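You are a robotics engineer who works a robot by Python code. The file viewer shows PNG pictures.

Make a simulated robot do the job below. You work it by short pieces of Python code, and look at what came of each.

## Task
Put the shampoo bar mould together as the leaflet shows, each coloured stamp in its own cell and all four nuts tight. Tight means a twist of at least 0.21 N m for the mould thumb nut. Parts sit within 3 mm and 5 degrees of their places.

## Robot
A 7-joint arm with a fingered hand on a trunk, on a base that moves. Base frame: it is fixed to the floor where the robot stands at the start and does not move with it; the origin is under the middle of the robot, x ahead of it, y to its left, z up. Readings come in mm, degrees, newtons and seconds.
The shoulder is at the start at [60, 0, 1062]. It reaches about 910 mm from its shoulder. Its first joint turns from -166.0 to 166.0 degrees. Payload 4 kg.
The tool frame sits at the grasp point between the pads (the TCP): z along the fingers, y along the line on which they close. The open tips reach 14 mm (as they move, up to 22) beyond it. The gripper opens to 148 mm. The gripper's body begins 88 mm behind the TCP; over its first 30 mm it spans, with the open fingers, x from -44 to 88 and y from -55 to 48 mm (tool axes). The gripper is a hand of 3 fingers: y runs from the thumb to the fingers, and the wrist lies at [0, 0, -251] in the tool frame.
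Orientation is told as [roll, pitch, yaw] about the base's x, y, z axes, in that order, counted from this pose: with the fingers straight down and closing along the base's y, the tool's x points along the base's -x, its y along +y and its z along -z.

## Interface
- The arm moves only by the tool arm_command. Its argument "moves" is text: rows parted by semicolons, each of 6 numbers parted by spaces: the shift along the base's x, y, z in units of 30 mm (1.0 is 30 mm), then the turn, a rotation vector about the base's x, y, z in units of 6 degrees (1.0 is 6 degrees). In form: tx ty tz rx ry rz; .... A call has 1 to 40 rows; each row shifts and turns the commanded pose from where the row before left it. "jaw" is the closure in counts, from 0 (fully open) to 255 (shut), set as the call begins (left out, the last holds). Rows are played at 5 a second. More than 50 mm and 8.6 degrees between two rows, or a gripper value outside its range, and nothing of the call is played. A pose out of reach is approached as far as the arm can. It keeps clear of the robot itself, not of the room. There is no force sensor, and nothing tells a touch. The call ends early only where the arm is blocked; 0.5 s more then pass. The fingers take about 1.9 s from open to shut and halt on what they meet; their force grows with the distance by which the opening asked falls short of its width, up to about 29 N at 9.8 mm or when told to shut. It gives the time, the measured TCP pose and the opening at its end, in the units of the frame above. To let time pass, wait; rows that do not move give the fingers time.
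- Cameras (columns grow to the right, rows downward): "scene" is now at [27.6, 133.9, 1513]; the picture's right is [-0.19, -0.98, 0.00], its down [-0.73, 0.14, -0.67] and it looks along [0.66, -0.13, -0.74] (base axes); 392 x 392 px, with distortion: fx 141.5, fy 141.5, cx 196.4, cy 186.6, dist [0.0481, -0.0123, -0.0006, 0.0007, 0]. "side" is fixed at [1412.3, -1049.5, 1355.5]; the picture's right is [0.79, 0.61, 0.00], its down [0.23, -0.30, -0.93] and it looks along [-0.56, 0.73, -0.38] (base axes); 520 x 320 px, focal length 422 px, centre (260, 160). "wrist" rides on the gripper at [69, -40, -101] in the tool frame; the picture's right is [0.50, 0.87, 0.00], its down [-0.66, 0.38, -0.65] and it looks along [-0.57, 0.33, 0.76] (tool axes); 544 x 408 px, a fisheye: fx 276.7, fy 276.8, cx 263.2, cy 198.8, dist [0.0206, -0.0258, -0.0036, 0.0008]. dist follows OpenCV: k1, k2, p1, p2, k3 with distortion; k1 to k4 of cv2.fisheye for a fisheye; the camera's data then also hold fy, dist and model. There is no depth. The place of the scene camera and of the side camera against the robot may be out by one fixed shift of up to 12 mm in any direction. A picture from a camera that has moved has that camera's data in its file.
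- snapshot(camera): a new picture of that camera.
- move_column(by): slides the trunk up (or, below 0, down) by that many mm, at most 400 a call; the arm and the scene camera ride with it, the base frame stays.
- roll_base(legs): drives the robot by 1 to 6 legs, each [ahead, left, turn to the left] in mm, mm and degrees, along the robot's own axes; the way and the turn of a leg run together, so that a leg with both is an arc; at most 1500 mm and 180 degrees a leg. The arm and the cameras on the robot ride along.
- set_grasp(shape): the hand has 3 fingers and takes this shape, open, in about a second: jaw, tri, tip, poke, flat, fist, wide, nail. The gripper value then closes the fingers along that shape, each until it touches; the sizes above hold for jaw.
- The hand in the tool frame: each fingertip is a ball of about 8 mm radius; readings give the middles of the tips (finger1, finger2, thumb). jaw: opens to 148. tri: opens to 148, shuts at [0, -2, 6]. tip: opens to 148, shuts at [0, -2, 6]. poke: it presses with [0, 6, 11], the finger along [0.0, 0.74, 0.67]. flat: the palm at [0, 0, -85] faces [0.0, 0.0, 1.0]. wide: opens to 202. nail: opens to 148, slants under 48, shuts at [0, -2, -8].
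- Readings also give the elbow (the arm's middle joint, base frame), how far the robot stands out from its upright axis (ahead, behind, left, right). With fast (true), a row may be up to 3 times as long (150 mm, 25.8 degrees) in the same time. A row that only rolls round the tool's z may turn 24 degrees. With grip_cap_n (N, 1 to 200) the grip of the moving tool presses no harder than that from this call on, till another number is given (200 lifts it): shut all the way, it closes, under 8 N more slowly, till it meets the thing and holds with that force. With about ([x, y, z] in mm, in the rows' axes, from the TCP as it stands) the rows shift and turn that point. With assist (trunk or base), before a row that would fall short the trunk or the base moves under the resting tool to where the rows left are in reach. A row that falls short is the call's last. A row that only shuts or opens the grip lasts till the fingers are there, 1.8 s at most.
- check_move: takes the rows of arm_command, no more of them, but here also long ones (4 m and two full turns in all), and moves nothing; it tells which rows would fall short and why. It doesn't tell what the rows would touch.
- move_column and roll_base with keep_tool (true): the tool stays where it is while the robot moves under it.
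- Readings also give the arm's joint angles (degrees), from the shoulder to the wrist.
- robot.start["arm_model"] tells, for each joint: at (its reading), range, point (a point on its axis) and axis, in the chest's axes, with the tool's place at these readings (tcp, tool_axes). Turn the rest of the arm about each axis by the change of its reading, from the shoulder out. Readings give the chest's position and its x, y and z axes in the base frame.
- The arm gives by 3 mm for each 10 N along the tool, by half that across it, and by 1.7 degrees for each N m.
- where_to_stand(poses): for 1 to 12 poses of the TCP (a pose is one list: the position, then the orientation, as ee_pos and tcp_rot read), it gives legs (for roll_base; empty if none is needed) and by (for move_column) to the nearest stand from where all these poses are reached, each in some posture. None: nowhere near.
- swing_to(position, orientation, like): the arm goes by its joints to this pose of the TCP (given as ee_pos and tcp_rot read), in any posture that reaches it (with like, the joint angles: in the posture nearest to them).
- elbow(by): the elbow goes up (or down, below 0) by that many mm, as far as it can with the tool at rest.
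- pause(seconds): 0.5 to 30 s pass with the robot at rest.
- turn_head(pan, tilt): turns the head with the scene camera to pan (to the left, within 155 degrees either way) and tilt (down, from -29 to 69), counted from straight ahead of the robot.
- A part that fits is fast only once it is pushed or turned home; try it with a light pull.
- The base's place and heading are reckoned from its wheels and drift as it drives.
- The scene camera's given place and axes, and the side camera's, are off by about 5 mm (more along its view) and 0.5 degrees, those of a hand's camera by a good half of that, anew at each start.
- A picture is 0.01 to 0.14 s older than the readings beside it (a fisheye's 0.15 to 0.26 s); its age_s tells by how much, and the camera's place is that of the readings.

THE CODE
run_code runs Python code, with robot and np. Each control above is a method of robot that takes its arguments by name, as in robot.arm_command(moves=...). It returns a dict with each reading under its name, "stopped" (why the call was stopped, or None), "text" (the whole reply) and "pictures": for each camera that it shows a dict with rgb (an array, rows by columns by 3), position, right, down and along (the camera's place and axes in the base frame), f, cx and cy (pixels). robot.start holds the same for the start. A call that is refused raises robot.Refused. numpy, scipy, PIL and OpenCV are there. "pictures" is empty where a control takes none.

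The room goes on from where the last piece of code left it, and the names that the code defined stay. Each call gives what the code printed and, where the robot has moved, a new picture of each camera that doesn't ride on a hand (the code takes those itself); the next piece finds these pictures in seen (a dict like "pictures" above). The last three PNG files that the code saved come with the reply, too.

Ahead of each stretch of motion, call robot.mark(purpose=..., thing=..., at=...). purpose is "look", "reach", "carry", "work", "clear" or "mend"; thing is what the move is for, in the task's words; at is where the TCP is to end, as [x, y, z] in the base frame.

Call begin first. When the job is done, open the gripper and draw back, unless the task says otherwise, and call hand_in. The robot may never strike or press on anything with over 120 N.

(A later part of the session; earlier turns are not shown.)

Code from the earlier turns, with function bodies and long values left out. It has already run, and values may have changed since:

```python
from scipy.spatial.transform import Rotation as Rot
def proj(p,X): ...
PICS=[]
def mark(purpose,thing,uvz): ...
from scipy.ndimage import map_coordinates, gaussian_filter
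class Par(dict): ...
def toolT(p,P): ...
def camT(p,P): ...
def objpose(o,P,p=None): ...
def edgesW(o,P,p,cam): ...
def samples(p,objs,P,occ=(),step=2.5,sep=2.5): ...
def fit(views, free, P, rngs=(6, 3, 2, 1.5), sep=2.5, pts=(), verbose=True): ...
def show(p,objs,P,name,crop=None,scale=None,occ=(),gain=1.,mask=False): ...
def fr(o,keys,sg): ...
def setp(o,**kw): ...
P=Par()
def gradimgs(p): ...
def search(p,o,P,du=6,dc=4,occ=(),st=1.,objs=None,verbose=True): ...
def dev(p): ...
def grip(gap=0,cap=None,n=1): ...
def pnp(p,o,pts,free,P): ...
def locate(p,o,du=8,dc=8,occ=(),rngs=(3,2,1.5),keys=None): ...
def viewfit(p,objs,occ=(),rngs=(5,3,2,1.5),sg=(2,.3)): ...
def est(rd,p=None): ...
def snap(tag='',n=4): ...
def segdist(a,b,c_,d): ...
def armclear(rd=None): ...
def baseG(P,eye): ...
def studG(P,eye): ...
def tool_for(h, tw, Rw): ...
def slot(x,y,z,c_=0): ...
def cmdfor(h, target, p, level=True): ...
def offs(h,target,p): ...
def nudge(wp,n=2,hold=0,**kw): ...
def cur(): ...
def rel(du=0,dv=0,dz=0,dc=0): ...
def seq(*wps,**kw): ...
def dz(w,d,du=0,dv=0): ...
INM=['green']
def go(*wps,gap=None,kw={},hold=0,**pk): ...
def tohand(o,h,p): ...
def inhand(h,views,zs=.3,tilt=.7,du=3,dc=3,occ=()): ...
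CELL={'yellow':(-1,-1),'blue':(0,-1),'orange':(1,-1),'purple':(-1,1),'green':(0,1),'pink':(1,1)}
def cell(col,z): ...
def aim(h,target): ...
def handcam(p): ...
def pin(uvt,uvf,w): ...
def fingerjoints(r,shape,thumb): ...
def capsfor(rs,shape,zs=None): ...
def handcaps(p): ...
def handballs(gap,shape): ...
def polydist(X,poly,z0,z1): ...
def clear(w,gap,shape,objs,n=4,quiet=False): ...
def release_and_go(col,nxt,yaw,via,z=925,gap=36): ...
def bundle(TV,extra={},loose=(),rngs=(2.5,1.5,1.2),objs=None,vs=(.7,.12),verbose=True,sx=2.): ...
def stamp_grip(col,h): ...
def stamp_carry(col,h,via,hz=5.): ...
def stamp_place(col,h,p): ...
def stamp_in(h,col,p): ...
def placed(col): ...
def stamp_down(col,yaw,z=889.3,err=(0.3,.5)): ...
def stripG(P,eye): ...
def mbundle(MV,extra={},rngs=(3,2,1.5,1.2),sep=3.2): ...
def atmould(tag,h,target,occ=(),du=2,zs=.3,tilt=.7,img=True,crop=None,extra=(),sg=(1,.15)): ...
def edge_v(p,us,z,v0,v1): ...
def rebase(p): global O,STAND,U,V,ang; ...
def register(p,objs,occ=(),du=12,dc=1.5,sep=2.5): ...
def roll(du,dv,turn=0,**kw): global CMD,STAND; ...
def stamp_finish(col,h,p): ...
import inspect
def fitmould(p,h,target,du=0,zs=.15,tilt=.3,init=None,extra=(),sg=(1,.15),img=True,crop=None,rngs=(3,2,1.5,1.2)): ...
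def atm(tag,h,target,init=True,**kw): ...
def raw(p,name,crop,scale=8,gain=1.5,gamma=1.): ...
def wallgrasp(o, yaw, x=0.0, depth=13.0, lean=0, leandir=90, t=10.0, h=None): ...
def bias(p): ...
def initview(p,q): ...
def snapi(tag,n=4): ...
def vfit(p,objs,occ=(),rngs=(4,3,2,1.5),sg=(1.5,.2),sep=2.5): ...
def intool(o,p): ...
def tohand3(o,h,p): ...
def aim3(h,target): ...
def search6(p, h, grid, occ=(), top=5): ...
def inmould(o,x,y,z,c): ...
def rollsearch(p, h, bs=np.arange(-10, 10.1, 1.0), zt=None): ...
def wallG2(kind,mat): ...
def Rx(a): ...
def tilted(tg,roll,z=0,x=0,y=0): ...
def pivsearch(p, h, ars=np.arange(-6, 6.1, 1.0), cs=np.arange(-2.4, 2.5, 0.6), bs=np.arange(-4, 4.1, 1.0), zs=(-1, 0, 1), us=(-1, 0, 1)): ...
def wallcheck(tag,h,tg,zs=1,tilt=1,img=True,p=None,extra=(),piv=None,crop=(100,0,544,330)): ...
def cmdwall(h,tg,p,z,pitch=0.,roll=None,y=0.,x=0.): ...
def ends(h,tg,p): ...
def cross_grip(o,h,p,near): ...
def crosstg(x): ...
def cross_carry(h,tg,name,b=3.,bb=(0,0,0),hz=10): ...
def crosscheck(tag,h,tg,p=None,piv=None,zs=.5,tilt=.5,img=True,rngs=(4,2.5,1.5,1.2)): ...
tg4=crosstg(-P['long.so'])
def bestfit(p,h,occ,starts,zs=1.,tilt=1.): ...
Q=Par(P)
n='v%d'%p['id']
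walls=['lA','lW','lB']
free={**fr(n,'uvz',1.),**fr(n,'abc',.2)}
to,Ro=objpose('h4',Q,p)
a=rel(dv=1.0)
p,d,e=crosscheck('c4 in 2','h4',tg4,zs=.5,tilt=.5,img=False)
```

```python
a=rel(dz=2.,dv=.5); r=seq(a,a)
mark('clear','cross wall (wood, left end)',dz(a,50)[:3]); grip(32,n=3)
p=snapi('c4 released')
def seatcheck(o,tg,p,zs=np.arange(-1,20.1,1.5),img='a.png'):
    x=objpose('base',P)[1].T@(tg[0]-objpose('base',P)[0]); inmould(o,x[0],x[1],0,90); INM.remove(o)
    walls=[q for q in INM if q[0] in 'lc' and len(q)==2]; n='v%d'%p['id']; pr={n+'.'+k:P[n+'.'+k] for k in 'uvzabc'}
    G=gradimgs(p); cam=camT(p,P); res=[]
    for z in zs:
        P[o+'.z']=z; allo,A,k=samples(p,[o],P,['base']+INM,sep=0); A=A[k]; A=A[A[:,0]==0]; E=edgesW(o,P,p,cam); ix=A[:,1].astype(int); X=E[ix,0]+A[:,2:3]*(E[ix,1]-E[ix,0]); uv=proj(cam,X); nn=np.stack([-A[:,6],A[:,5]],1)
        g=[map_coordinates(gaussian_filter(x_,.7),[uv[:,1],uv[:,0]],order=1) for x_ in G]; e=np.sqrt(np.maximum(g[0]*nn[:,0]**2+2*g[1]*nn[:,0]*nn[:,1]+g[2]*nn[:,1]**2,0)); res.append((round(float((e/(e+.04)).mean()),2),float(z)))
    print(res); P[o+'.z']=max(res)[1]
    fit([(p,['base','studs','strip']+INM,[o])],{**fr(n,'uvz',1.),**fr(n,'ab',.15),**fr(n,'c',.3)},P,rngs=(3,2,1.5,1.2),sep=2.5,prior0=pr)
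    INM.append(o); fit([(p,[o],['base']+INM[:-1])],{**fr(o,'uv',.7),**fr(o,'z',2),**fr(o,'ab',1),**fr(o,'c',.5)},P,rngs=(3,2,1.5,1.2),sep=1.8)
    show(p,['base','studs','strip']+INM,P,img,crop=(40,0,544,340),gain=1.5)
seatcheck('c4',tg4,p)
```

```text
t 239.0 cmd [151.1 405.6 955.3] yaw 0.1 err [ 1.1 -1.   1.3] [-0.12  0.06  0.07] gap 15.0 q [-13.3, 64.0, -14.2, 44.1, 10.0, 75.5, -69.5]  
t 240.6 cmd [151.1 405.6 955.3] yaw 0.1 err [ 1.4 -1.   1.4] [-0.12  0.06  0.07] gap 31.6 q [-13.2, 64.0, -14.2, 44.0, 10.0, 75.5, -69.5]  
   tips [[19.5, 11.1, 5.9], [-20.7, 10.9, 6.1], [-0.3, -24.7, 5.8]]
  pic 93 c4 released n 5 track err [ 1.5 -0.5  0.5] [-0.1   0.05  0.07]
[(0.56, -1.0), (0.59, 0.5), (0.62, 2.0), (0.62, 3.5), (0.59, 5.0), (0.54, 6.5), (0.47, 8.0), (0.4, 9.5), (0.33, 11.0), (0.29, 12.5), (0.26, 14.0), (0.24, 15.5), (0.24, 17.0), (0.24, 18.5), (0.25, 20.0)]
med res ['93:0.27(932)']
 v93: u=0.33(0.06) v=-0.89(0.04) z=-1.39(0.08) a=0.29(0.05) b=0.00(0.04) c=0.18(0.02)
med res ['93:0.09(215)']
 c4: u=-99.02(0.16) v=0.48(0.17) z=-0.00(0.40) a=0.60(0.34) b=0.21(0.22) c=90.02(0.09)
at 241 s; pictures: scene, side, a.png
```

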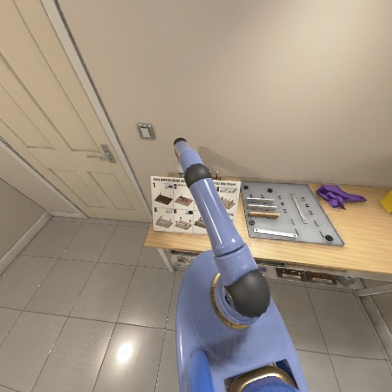

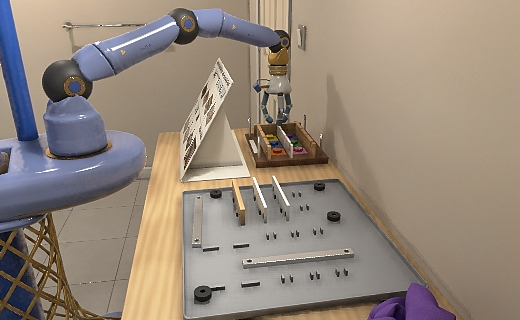

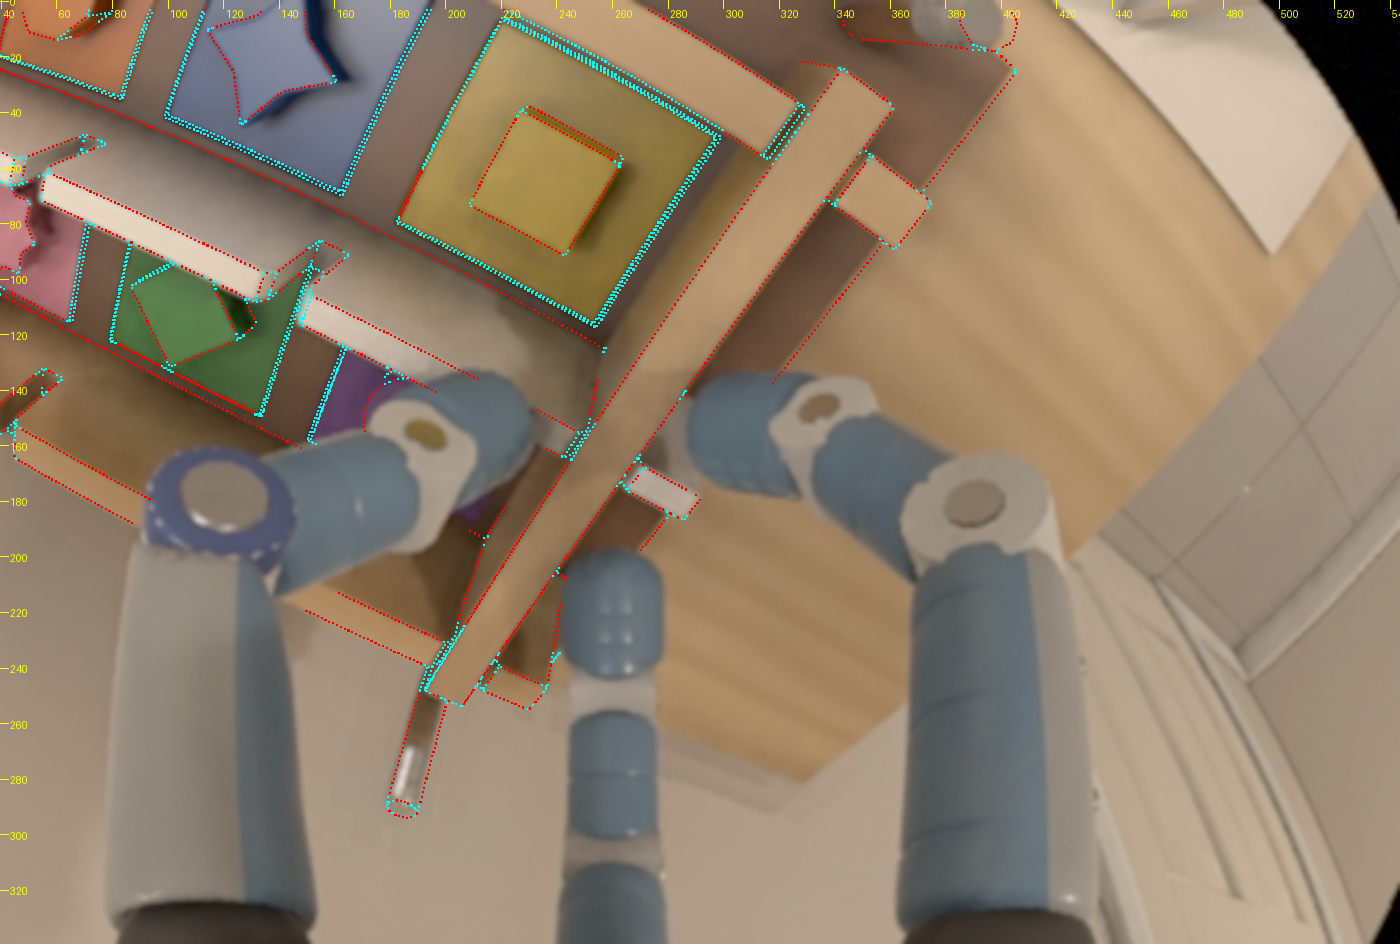

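```python
setp('c4',z=0,a=0,b=0,v=.2)
def cross_reach(o,name,near,gap=40,bb=(1,1.5,1.5)):
    t=P['wall.wood'] if o in('c1','c4') else P['wall.white']
    g=dz(wallgrasp(o,P[o+'.c']-90,depth=9,t=t),0,0,.5); clear(g,gap,'jaw',[o]+near); a=cur(); mark('reach',name,g[:3])
    hv=dz(g,30-bb[2],-bb[0],-bb[1])
    W=[dz(a,36,12),(440,400,996,-14),(560,(g[1]+400)/2,985,-70),dz(hv,14,-4,3),hv] if a[0]<330 else [dz(a,36,12),(470,400,996,-20),(570,(g[1]+400)/2,985,-70),dz(hv,14,-4,3),hv]
    r=go(*W,gap=gap,blend=35,acc=12,vend=5,hold=2); armclear()
    p=snap(o+' hover'); vfit(p,[o]+near,rngs=(5,3,2,1.5)); fit([(p,[o],near)],fr(o,'uvc',1),P,rngs=(2,1.5,1.2)); print(bias(p))
    show(p,[o]+near,P,'c.png',crop=(0,0,544,340),gain=1.3); return p
p=cross_reach('c3','cross wall (white, left)',['c2','c1','nut2','nut3'])
if np.abs(bias(p)).max()<5: p=cross_grip('c3','h3',p,['c2','nut2'])
```

```text
clear [(6.3, 'c3', 'f1.2'), (8.4, 'c2', 'f2.2'), (50.0, 'c1', 'f2.0'), (56.6, 'rim', 'f0.1')]
t 245.9 cmd [614.  320.4 947.8] yaw -89.1 err [0.8 0.2 1.6] [-0.    0.2   0.03] gap 39.6 q [18.4, 47.6, -33.8, 85.6, 29.9, 56.1, -44.6]  
   elbow [ 431.  101. 1354.] axis distance to leaflet top: upper 242 fore 150 hand 195
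  pic 94 c3 hover n 5 track err [ 0.7 -0.   0.9] [-0.02  0.23  0.01]
med res ['94:0.13(778)']
 v94: u=0.45(0.10) v=-0.39(0.03) z=-0.56(0.05) a=0.03(0.03) b=-0.04(0.05) c=0.12(0.02)
med res ['94:0.11(258)']
 c3: u=615.06(0.11) v=317.55(0.03) c=0.85(0.03)
[ 1.16 -0.4   0.31]
t 247.2 cmd [613.8 322.3 919. ] yaw -89.2 err [ 3.1 -0.9 -0.1] [-0.    0.2   0.15] gap 39.6 q [19.6, 50.6, -32.1, 85.5, 31.1, 53.1, -45.4]  
  pic 95 c3 down n 5 track err [ 2.7 -0.5 -0.3] [-0.03  0.21  0.14]
med res ['95:0.17(557)']
 v95: u=-0.40(0.07) v=-1.13(0.03) z=0.94(0.08) a=0.00(0.04) b=-0.04(0.09) c=0.10(0.03)
[ 1.13 -1.27  0.34]
t 248.3 cmd [613.  323.2 918.8] yaw -89.2 err [ 1.1 -1.1 -0.6] [-0.    0.2   0.15] gap 10.9 q [19.4, 50.6, -32.0, 85.5, 31.1, 53.0, -45.2]  
[[9.4, 5.8, 5.2], [-9.1, 6.0, 4.5], [-0.2, -13.1, 6.7]]
  pic 96 c3 gripped n 5 track err [ 1.3 -0.5 -0.6] [0.01 0.2  0.13]
med res ['96:0.28(245)']
 v96: u=0.43(0.15) v=-0.14(0.05) z=-0.57(0.20) a=-0.07(0.07) b=-0.12(0.10) c=0.06(0.05)
   pivsearch 0.551 pitch 0 roll -1.0 yaw 0.0 [0 1 1]
med res ['96:0.11(272)']
 h3: u=4.55(0.07) v=-0.14(0.08) c=89.85(0.07) z=-34.42(0.28) a=0.51(0.17) b=-1.26(0.12)
at 248 s; pictures: scene, side, c.png, a.png
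```

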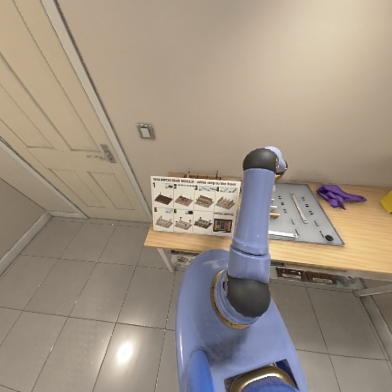

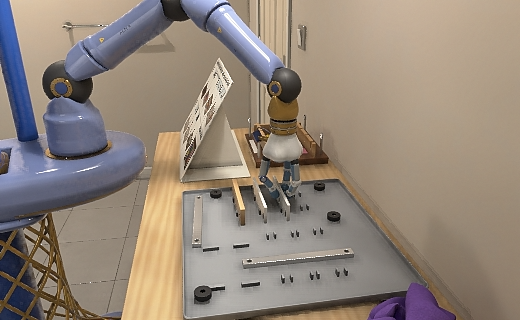

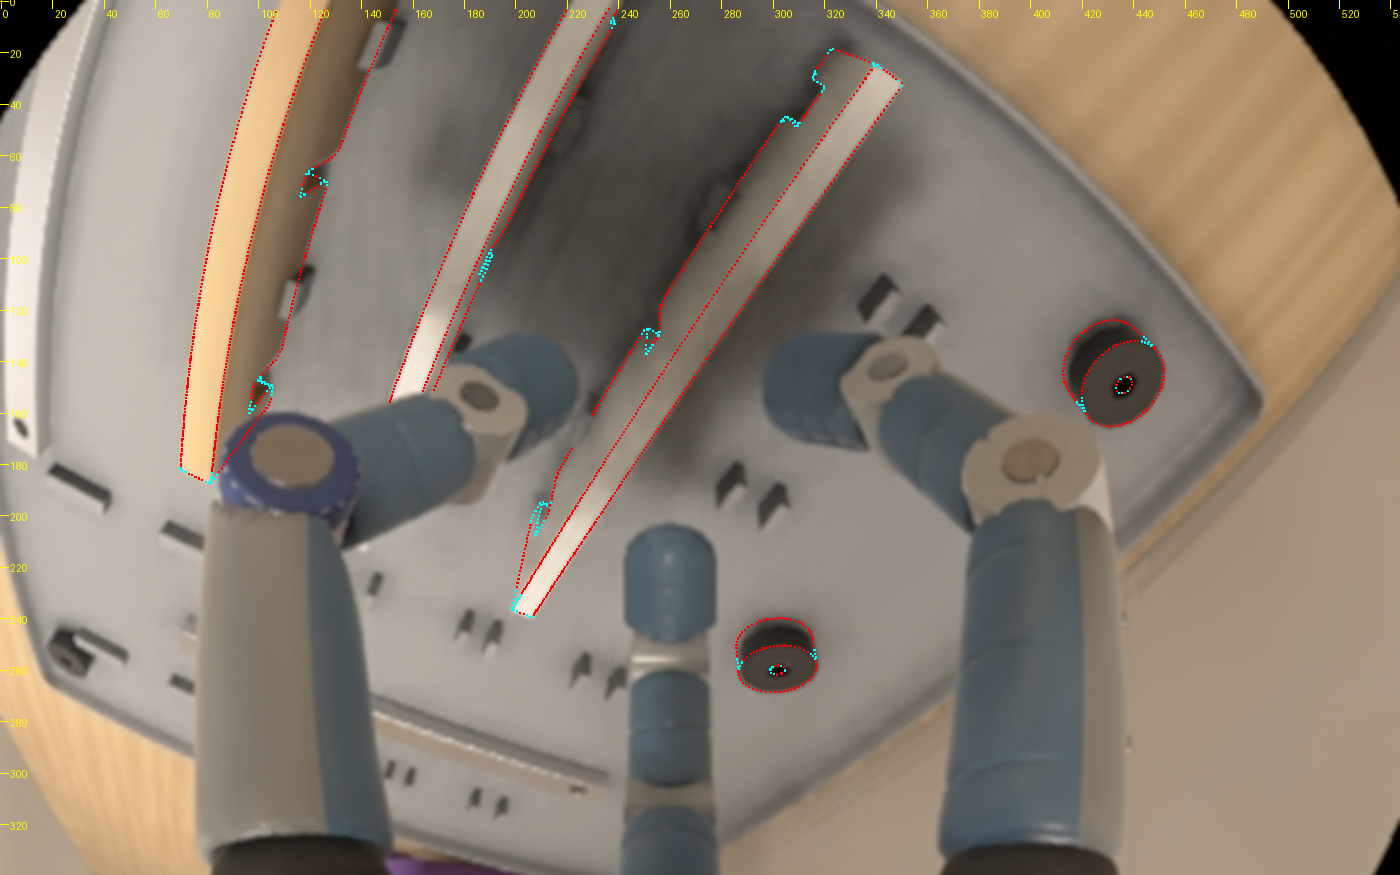

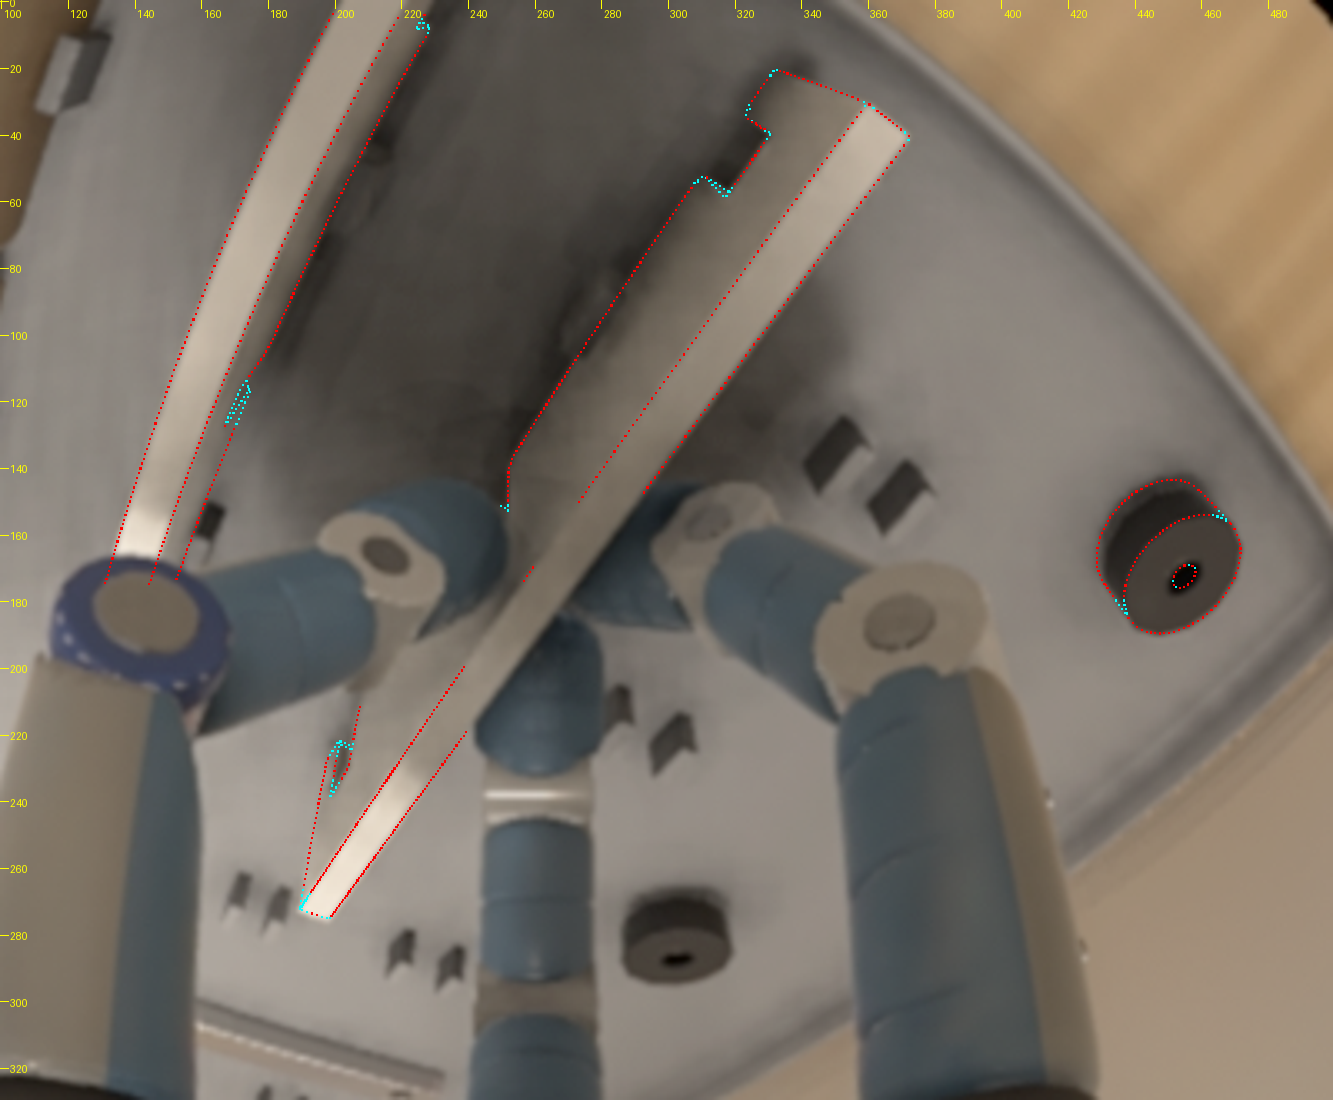

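```python
tg3=crosstg(-P['long.si'])
p=cross_carry('h3',tg3,'cross wall (white, left)',b=3.5,bb=(.8,-.8,.4),hz=6)
p,d,e=crosscheck('','h3',tg3,p=p,piv=dict(ars=np.arange(-4,4.1,1),bs=np.arange(-2,8.1,1),us=(-2,-1,0,1,2),zs=(-3,-2,-1,0,1)),zs=1,tilt=1)
```

```text
[217.9 404.2 979.8] 0.1
   clear [(-0.7, 'lW', 'f2.2'), (23.0, 'lB', 'f1.2'), (24.3, 'lA', 'f0.2'), (27.1, 'purple', 'f1.2')]
every row is in reach
fingertips at the last pose, as now bent (base frame): [[658.0, 27.0, 947.0], [671.0, 40.0, 947.0], [678.0, 20.0, 948.0]]
t 254.0 cmd [217.9 404.2 979.8] yaw 0.1 err [-1.  -0.5 -1.1] [-0.1   0.2  -0.09] gap 10.6 q [-10.3, 54.9, -16.3, 58.4, 10.9, 69.3, -76.6]  
   elbow [ 277.  101. 1314.] axis distance to leaflet top: upper 210 fore 127 hand 178
[[6.2, 5.7, 3.4], [-6.2, 5.3, 2.7], [-0.2, -11.9, 5.1]]
  pic 97 cross wall (white, left) hover n 5 track err [-1.7  0.4 -1.5] [-0.15  0.26 -0.05]
   pivsearch 0.594 pitch 0.0 roll 5.0 yaw 0.0 [0 0 0]
med res ['97:0.22(964)']
 v97: u=1.15(0.09) v=-1.11(0.05) z=-1.03(0.07) a=-0.03(0.04) b=-0.23(0.05) c=0.14(0.02)
med res ['97:0.11(270)']
 h3: u=1.98(0.09) v=-0.04(0.10) c=89.75(0.07) z=-34.68(0.37) a=0.65(0.25) b=3.80(0.11)
   along,across,up [ 0.07  1.39 43.2 ] roll,pitch,yaw [ 0.33 -0.47  0.  ] ends [[0.1, 1.4, 42.7], [0.1, 1.4, 43.7]] [[6.2, 5.7, 3.4], [-6.2, 5.3, 2.7], [-0.2, -11.9, 5.1]]
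at 254 s; pictures: scene, side, a.png, b.png
```

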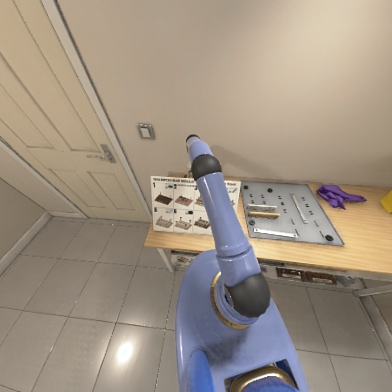

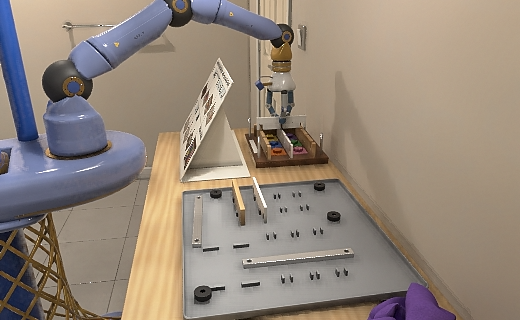

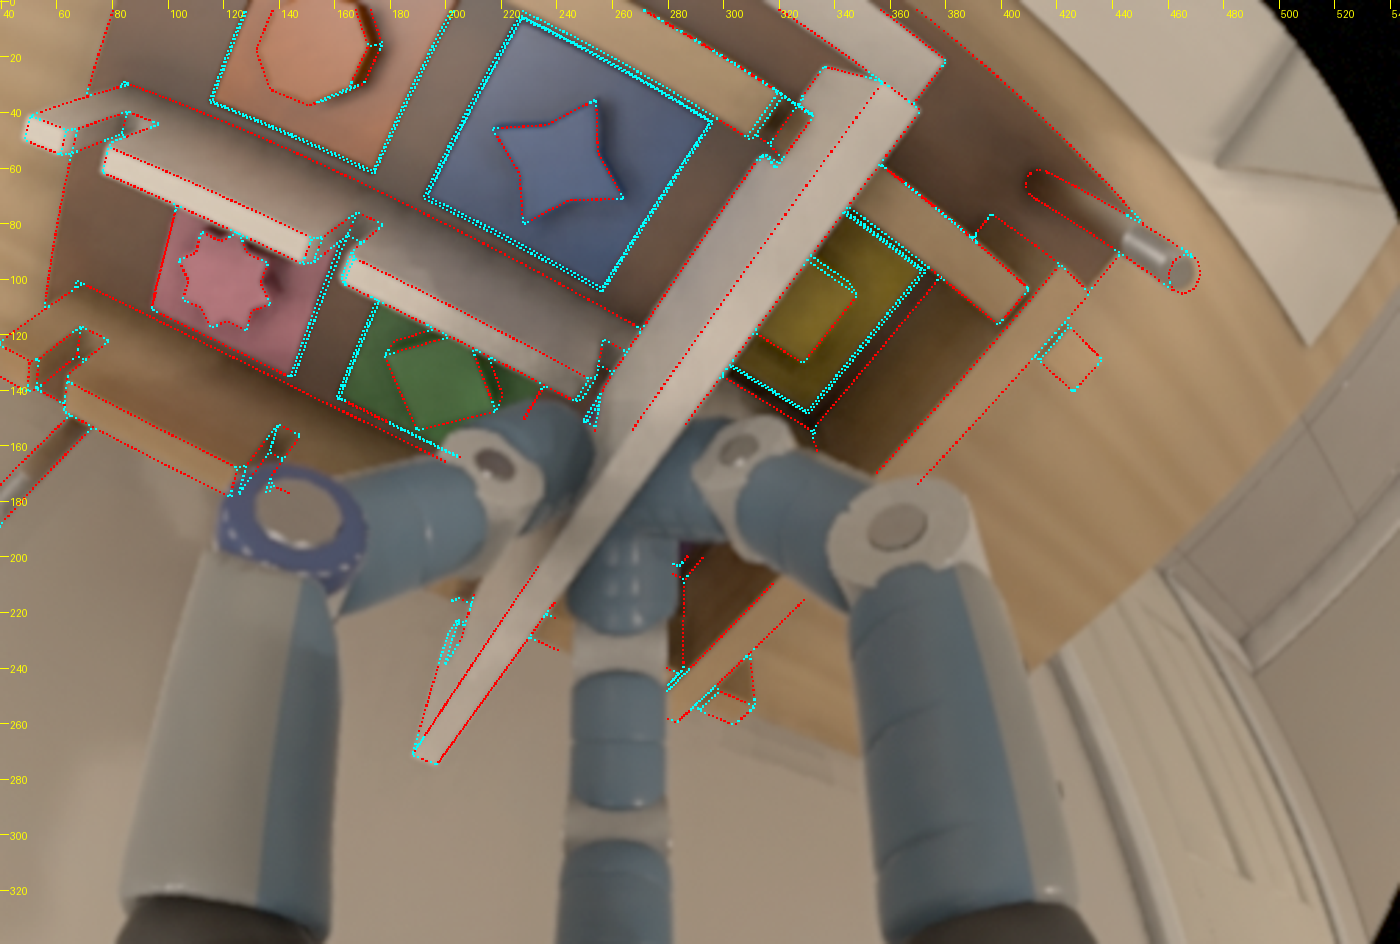

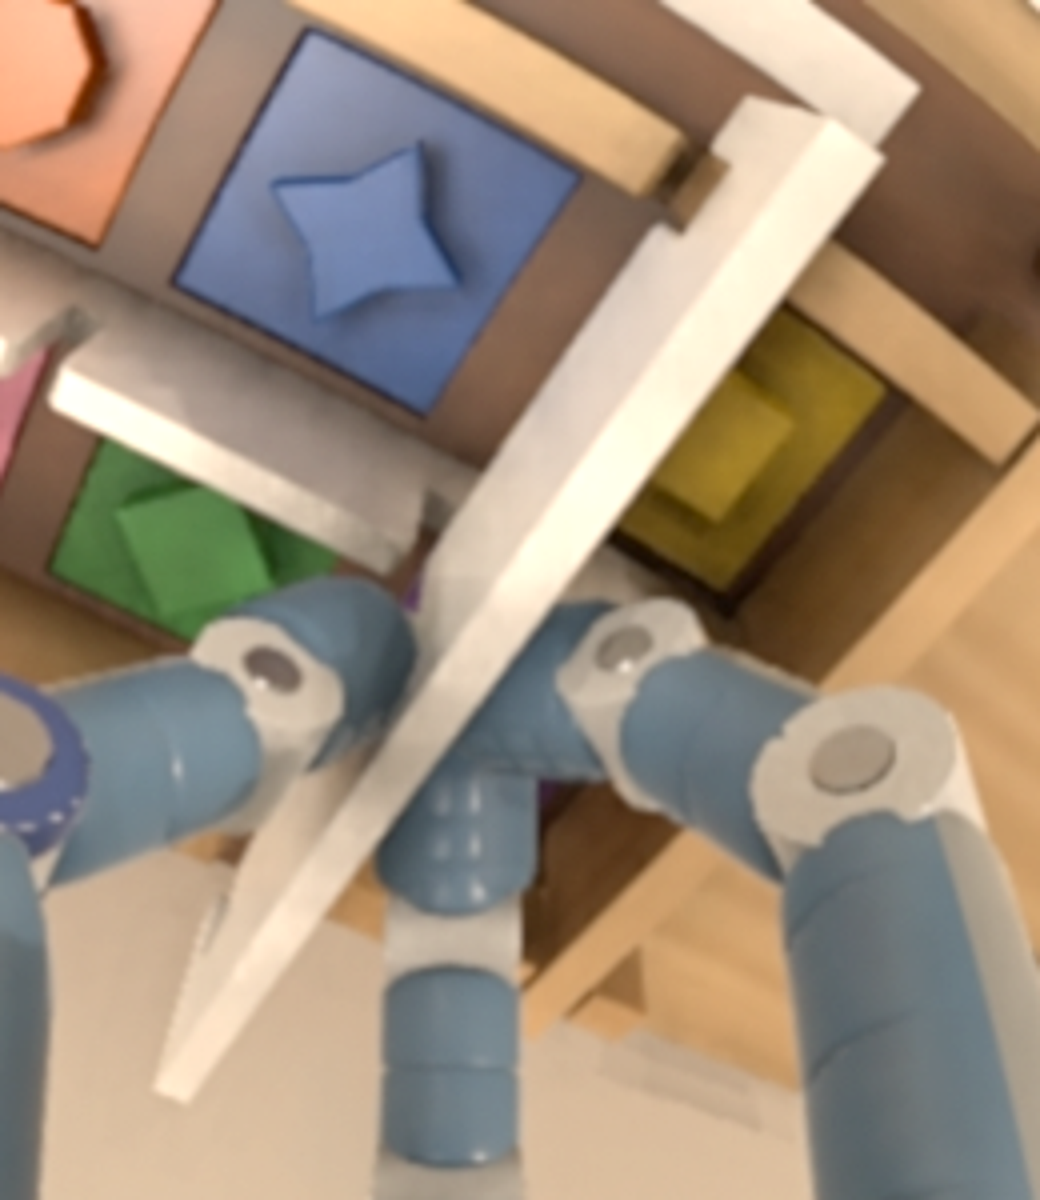

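```python
def cross_in(o,h,tg,p,name):
    w=cmdwall(h,tg,p,25.5,roll=0.); go(dz(w,13),w,vmax=8,acc=4,vend=3.5,blend=3,hold=2)
    p,d,e=crosscheck(o+' hover 2',h,tg,zs=.3,tilt=.4,img=False)
    if np.abs(ends(h,tg,p)[:,:2]).max()>2: 
        show(p,['base','studs','strip',h]+INM,P,'a.png',crop=(40,0,544,340),gain=1.5); return p,False
    zt=max(955.4-(toolT(p,P)[0][2]-d[2]),18.); a=cmdfor(h,tilted(tg,0,zt),p); s=d[2]-zt
    r=seq(dz(a,s*.8),dz(a,s*.4),a,a,a)
    p,d,e=crosscheck(o+' in',h,tg,zs=.4,tilt=.5); print('aimed z',zt)
    return p,np.abs(ends(h,tg,p)[:,:2]).max()<1.0 and d[2]<zt+1.5
def cross_release(o,tg,name):
    mark('clear',name,dz(cur(),50)[:3]); grip(30,n=2); p=snapi(o+' released'); seatcheck(o,tg,p,img='c.png'); return p
p,ok=cross_in('c3','h3',tg3,p,'cross wall (white, left)'); print(ok)
if ok: p=cross_release('c3',tg3,'cross wall (white, left)')
```

```text
t 255.3 cmd [219.1 404.4 962. ] yaw 0.1 err [ 0.3 -0.2 -0.2] [-0.13  0.03  0.02] gap 10.6 q [-10.2, 56.5, -16.1, 58.1, 10.7, 68.5, -76.5]  
  pic 98 c3 hover 2 n 5 track err [-0.7  0.5 -0.2] [-0.08  0.06  0.  ]
med res ['98:0.26(977)']
 v98: u=1.17(0.08) v=-0.84(0.04) z=-0.37(0.05) a=-0.01(0.04) b=-0.14(0.04) c=0.13(0.02)
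med res ['98:0.09(247)']
 h3: u=1.89(0.07) v=-0.04(0.10) c=89.54(0.06) z=-34.66(0.24) a=0.61(0.20) b=3.85(0.09)
   along,across,up [ 0.46 -1.07 27.46] roll,pitch,yaw [-0.07 -0.05 -0.16] ends [[0.5, -0.9, 27.4], [0.5, -1.3, 27.5]] [[6.2, 5.7, 3.4], [-6.2, 5.3, 2.7], [-0.2, -11.9, 5.1]]
t 256.4 cmd [218. 404. 956.] yaw 0.3 err [-0.8 -0.8  1.5] [-0.13  0.03 -0.14] gap 10.6 q [-10.3, 56.9, -16.0, 58.4, 10.7, 67.8, -76.3]  
  pic 99 c3 in n 5 track err [-1.2  0.6  0.7] [-0.11  0.01 -0.15]
med res ['99:0.26(1075)']
 v99: u=1.00(0.08) v=-1.18(0.03) z=-1.07(0.05) a=0.06(0.04) b=-0.08(0.04) c=0.11(0.02)
med res ['99:0.08(241)']
 h3: u=1.94(0.08) v=0.06(0.12) c=89.78(0.07) z=-34.53(0.29) a=0.70(0.23) b=3.85(0.09)
   along,across,up [-0.16  0.7  21.83] roll,pitch,yaw [-0.05 -0.19  0.06] ends [[-0.2, 0.6, 21.6], [-0.2, 0.8, 22.0]] [[6.2, 5.7, 3.4], [-6.2, 5.3, 2.7], [-0.2, -11.9, 5.1]]
aimed z 21.438939563010535
True
t 257.9 cmd [218. 404. 956.] yaw 0.3 err [-0.9 -0.7  1.2] [-0.13  0.03 -0.14] gap 31.3 q [-10.3, 57.0, -16.0, 58.4, 10.7, 67.8, -76.3]  
   tips [[19.0, 11.1, 5.5], [-19.6, 11.9, 5.7], [-0.4, -23.8, 5.4]]
  pic 100 c3 released n 5 track err [-1.3  0.6  0.2] [-0.13 -0.01 -0.15]
[(0.71, -1.0), (0.65, 0.5), (0.57, 2.0), (0.48, 3.5), (0.4, 5.0), (0.33, 6.5), (0.29, 8.0), (0.26, 9.5), (0.25, 11.0), (0.25, 12.5), (0.27, 14.0), (0.32, 15.5), (0.4, 17.0), (0.43, 18.5), (0.45, 20.0)]
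med res ['100:0.31(1361)']
 v100: u=0.66(0.05) v=-0.99(0.03) z=-0.77(0.05) a=0.11(0.04) b=-0.13(0.04) c=0.10(0.02)
med res ['100:0.06(235)']
 c3: u=-33.17(0.08) v=0.07(0.16) z=0.43(0.45) a=0.44(0.35) b=1.62(0.11) c=90.12(0.08)
at 258 s; pictures: scene, side, a.png, b.png, c.png
```

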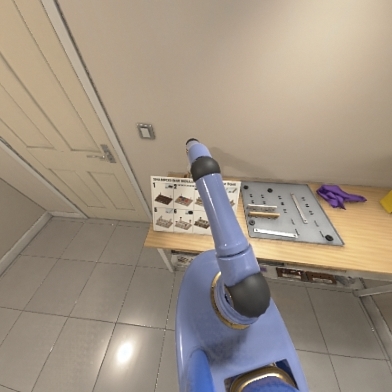

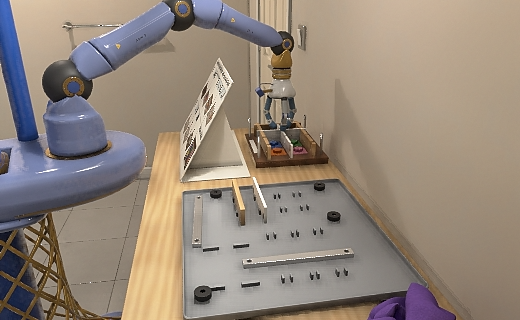

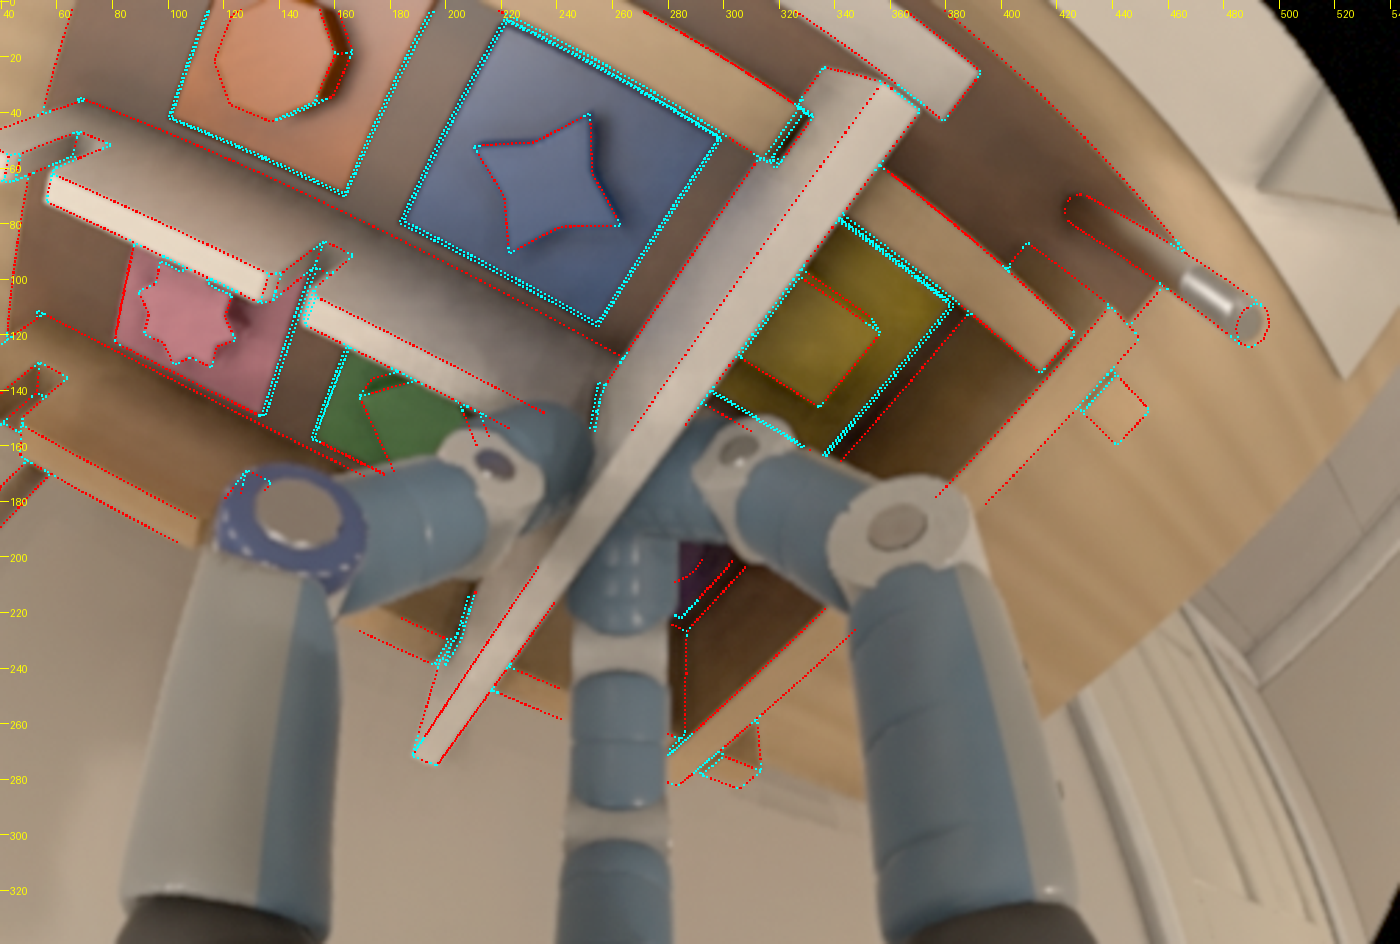

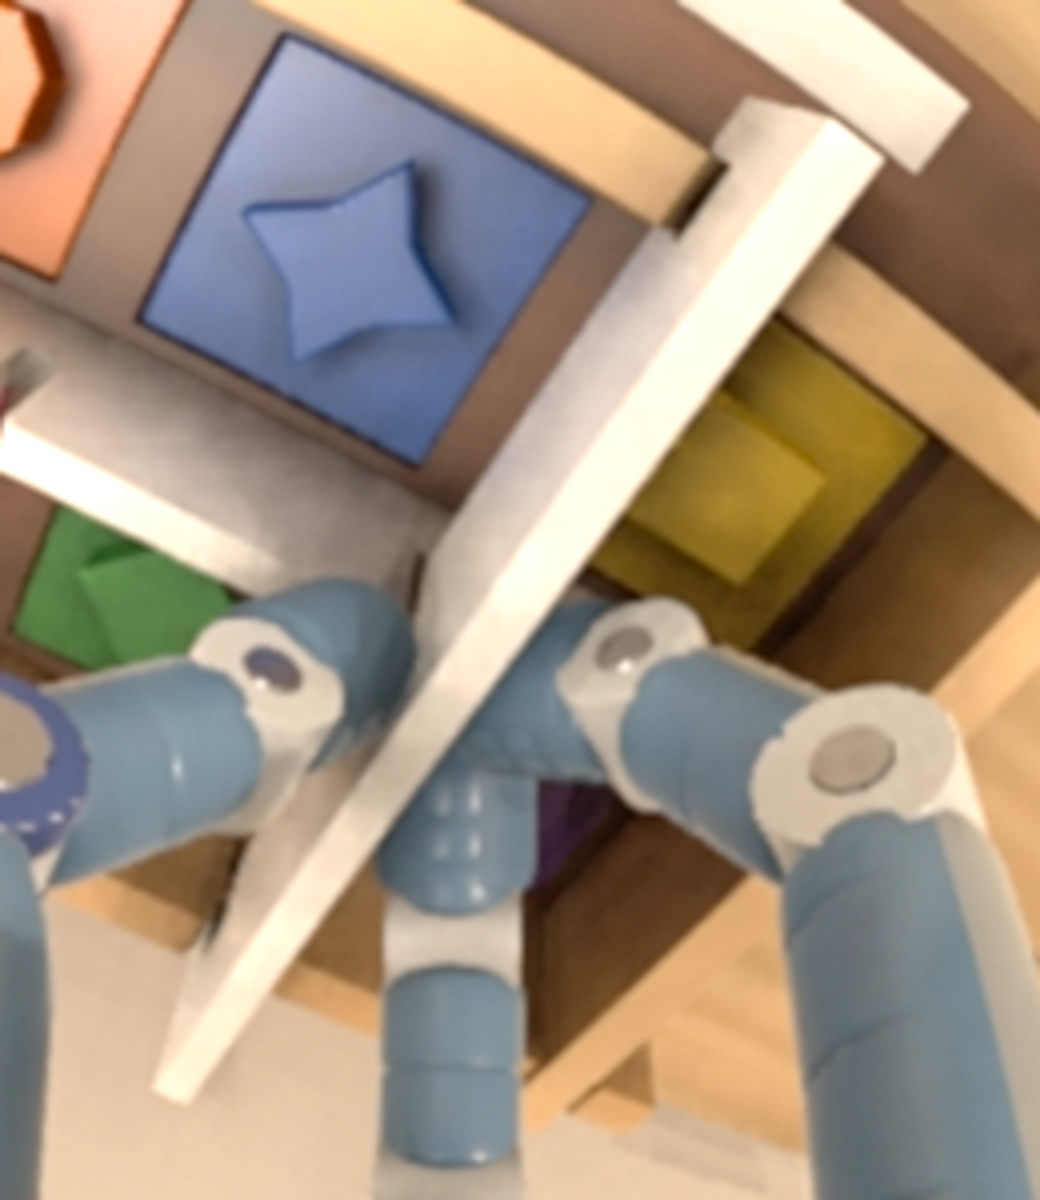

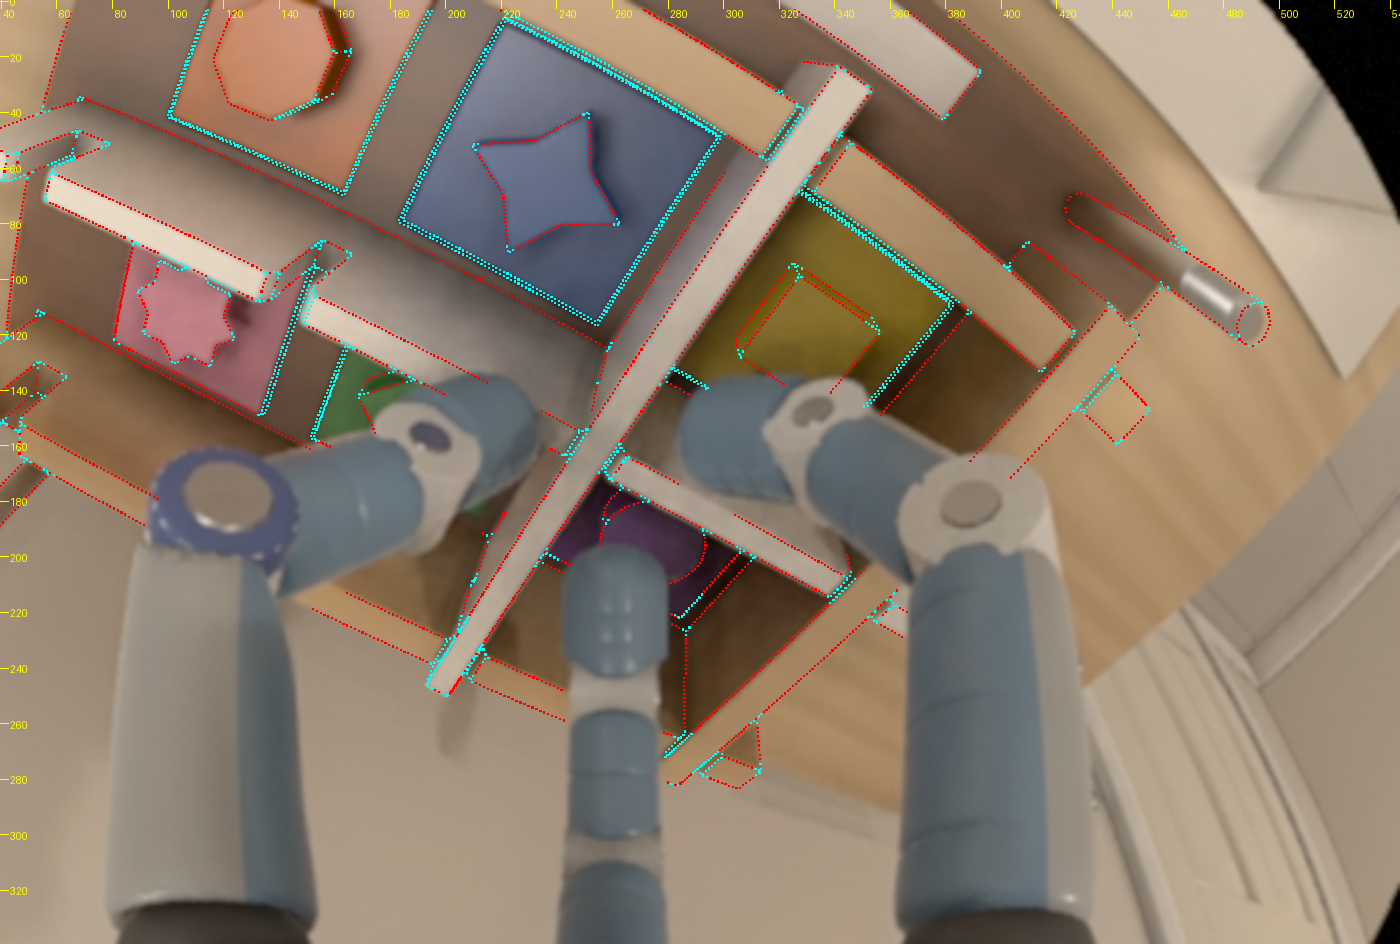

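```python
def refitmould(pics,sg=.4):
    free={}
    for q in pics: free.update({**fr('v%d'%q['id'],'uvz',1.),**fr('v%d'%q['id'],'abc',.2)})
    for o in INM:
        if o in CELL: free.update(fr(o,'uv',sg))
        elif o[0]=='l': free.update({**fr(o,'uv',sg),**fr(o,'a',.5),**fr(o,'c',.1),**fr(o,'z',.2)})
        elif o[0]=='c': free.update({**fr(o,'uv',sg),**fr(o,'b',.7),**fr(o,'c',.2),**fr(o,'z',.3)})
    fit([(q,['base','studs','strip']+INM,()) for q in pics],free,P,rngs=(2.5,1.5,1.2),sep=2.2)
setp('c3',a=0); refitmould([p])
p=cross_reach('c2','cross wall (white, right)',['c1','nut1','nut3'],bb=(1.2,0,.3))
if np.abs(bias(p)).max()<5:
    import types
    src=inspect.getsource(cross_grip).replace('depth=9','depth=7.5'); exec(src)
    p=cross_grip('c2','h2',p,['c1'])
```

```text
med res ['100:0.14(1602)']
 v100: u=0.64(0.10) v=-1.11(0.07) z=-0.37(0.10) a=0.01(0.06) b=-0.13(0.05) c=0.10(0.02)
 green: u=-0.42(0.21) v=31.87(0.22)
 orange: u=64.36(0.15) v=-32.32(0.18)
 blue: u=0.12(0.12) v=-32.64(0.11)
 yellow: u=-64.30(0.12) v=-32.45(0.11)
 purple: u=-64.69(0.15) v=32.57(0.25)
 pink: u=65.05(0.12) v=33.21(0.13)
 lA: u=0.18(0.12) v=-66.53(0.28) a=0.11(0.36) c=0.06(0.06) z=-4.55(0.18)
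 lW: u=-0.06(0.11) v=0.13(0.22) a=0.08(0.29) c=0.06(0.04) z=-4.46(0.14)
 lB: u=-0.27(0.11) v=66.71(0.24) a=0.25(0.31) c=0.10(0.06) z=-4.54(0.13)
 c4: u=-99.25(0.21) v=0.02(0.17) b=-0.33(0.23) c=90.12(0.07) z=0.18(0.26)
 c3: u=-33.25(0.10) v=-0.27(0.13) b=1.63(0.10) c=90.18(0.04) z=0.58(0.26)
   clear [(6.3, 'c2', 'f1.2'), (6.4, 'c1', 'f2.2'), (57.4, 'rim', 'f0.1'), (77.3, 'nut1', 'f2.2')]
t 262.8 cmd [614.7 271.6 949. ] yaw -89.2 err [-0.4 -1.3  0.1] [ 0.1   0.1  -0.15] gap 41.0 q [17.4, 41.2, -34.8, 97.9, 29.5, 50.2, -48.8]  
   elbow [ 426.   77. 1383.] axis distance to leaflet top: upper 275 fore 159 hand 176
  pic 101 c2 hover n 5 track err [-0.1 -0.8  0.2] [ 0.15  0.1  -0.1 ]
med res ['101:0.19(464)']
 v101: u=0.82(0.15) v=-0.50(0.04) z=-0.88(0.10) a=-0.07(0.06) b=-0.24(0.10) c=-0.00(0.03)
med res ['101:0.12(266)']
 c2: u=615.96(0.13) v=267.29(0.03) c=0.82(0.03)
[ 0.69 -1.28 -0.65]
t 264.3 cmd [615.2 272.9 921.5] yaw -89.2 err [-0.4  0.7  1. ] [ 0.1   0.1  -0.12] gap 41.0 q [17.9, 44.6, -34.0, 97.8, 32.3, 47.6, -50.6]  
  pic 102 c2 down n 5 track err [-0.7 -0.   1.1] [ 0.13  0.08 -0.07]
med res ['102:0.18(486)']
 v102: u=0.45(0.07) v=0.05(0.03) z=-2.08(0.09) a=-0.09(0.07) b=-0.33(0.10) c=-0.04(0.03)
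[-0.95  1.3  -0.35]
t 265.4 cmd [615.9 272.  921.7] yaw -89.2 err [ 1.4 -0.4  0.8] [ 0.1   0.1  -0.12] gap 12.9 q [18.2, 44.5, -34.0, 98.0, 32.3, 47.5, -50.8]  
[[9.7, 7.1, 4.2], [-9.8, 5.8, 5.1], [-0.9, -12.7, 5.1]]
  pic 103 c2 gripped n 5 track err [ 1.3 -1.1  0.4] [ 0.16  0.06 -0.14]
med res ['103:0.27(177)']
 v103: u=0.57(0.67) v=0.83(0.07) z=0.10(0.43) a=-0.04(0.08) b=-0.30(0.10) c=0.07(0.06)
   pivsearch 0.588 pitch -1 roll -1.0 yaw -0.6 [0 1 0]
med res ['103:0.12(256)']
 h2: u=3.89(0.08) v=-1.36(0.11) c=89.77(0.07) z=-39.68(0.32) a=0.61(0.20) b=-0.62(0.12)
at 265 s; pictures: scene, side, c.png, a.png
```

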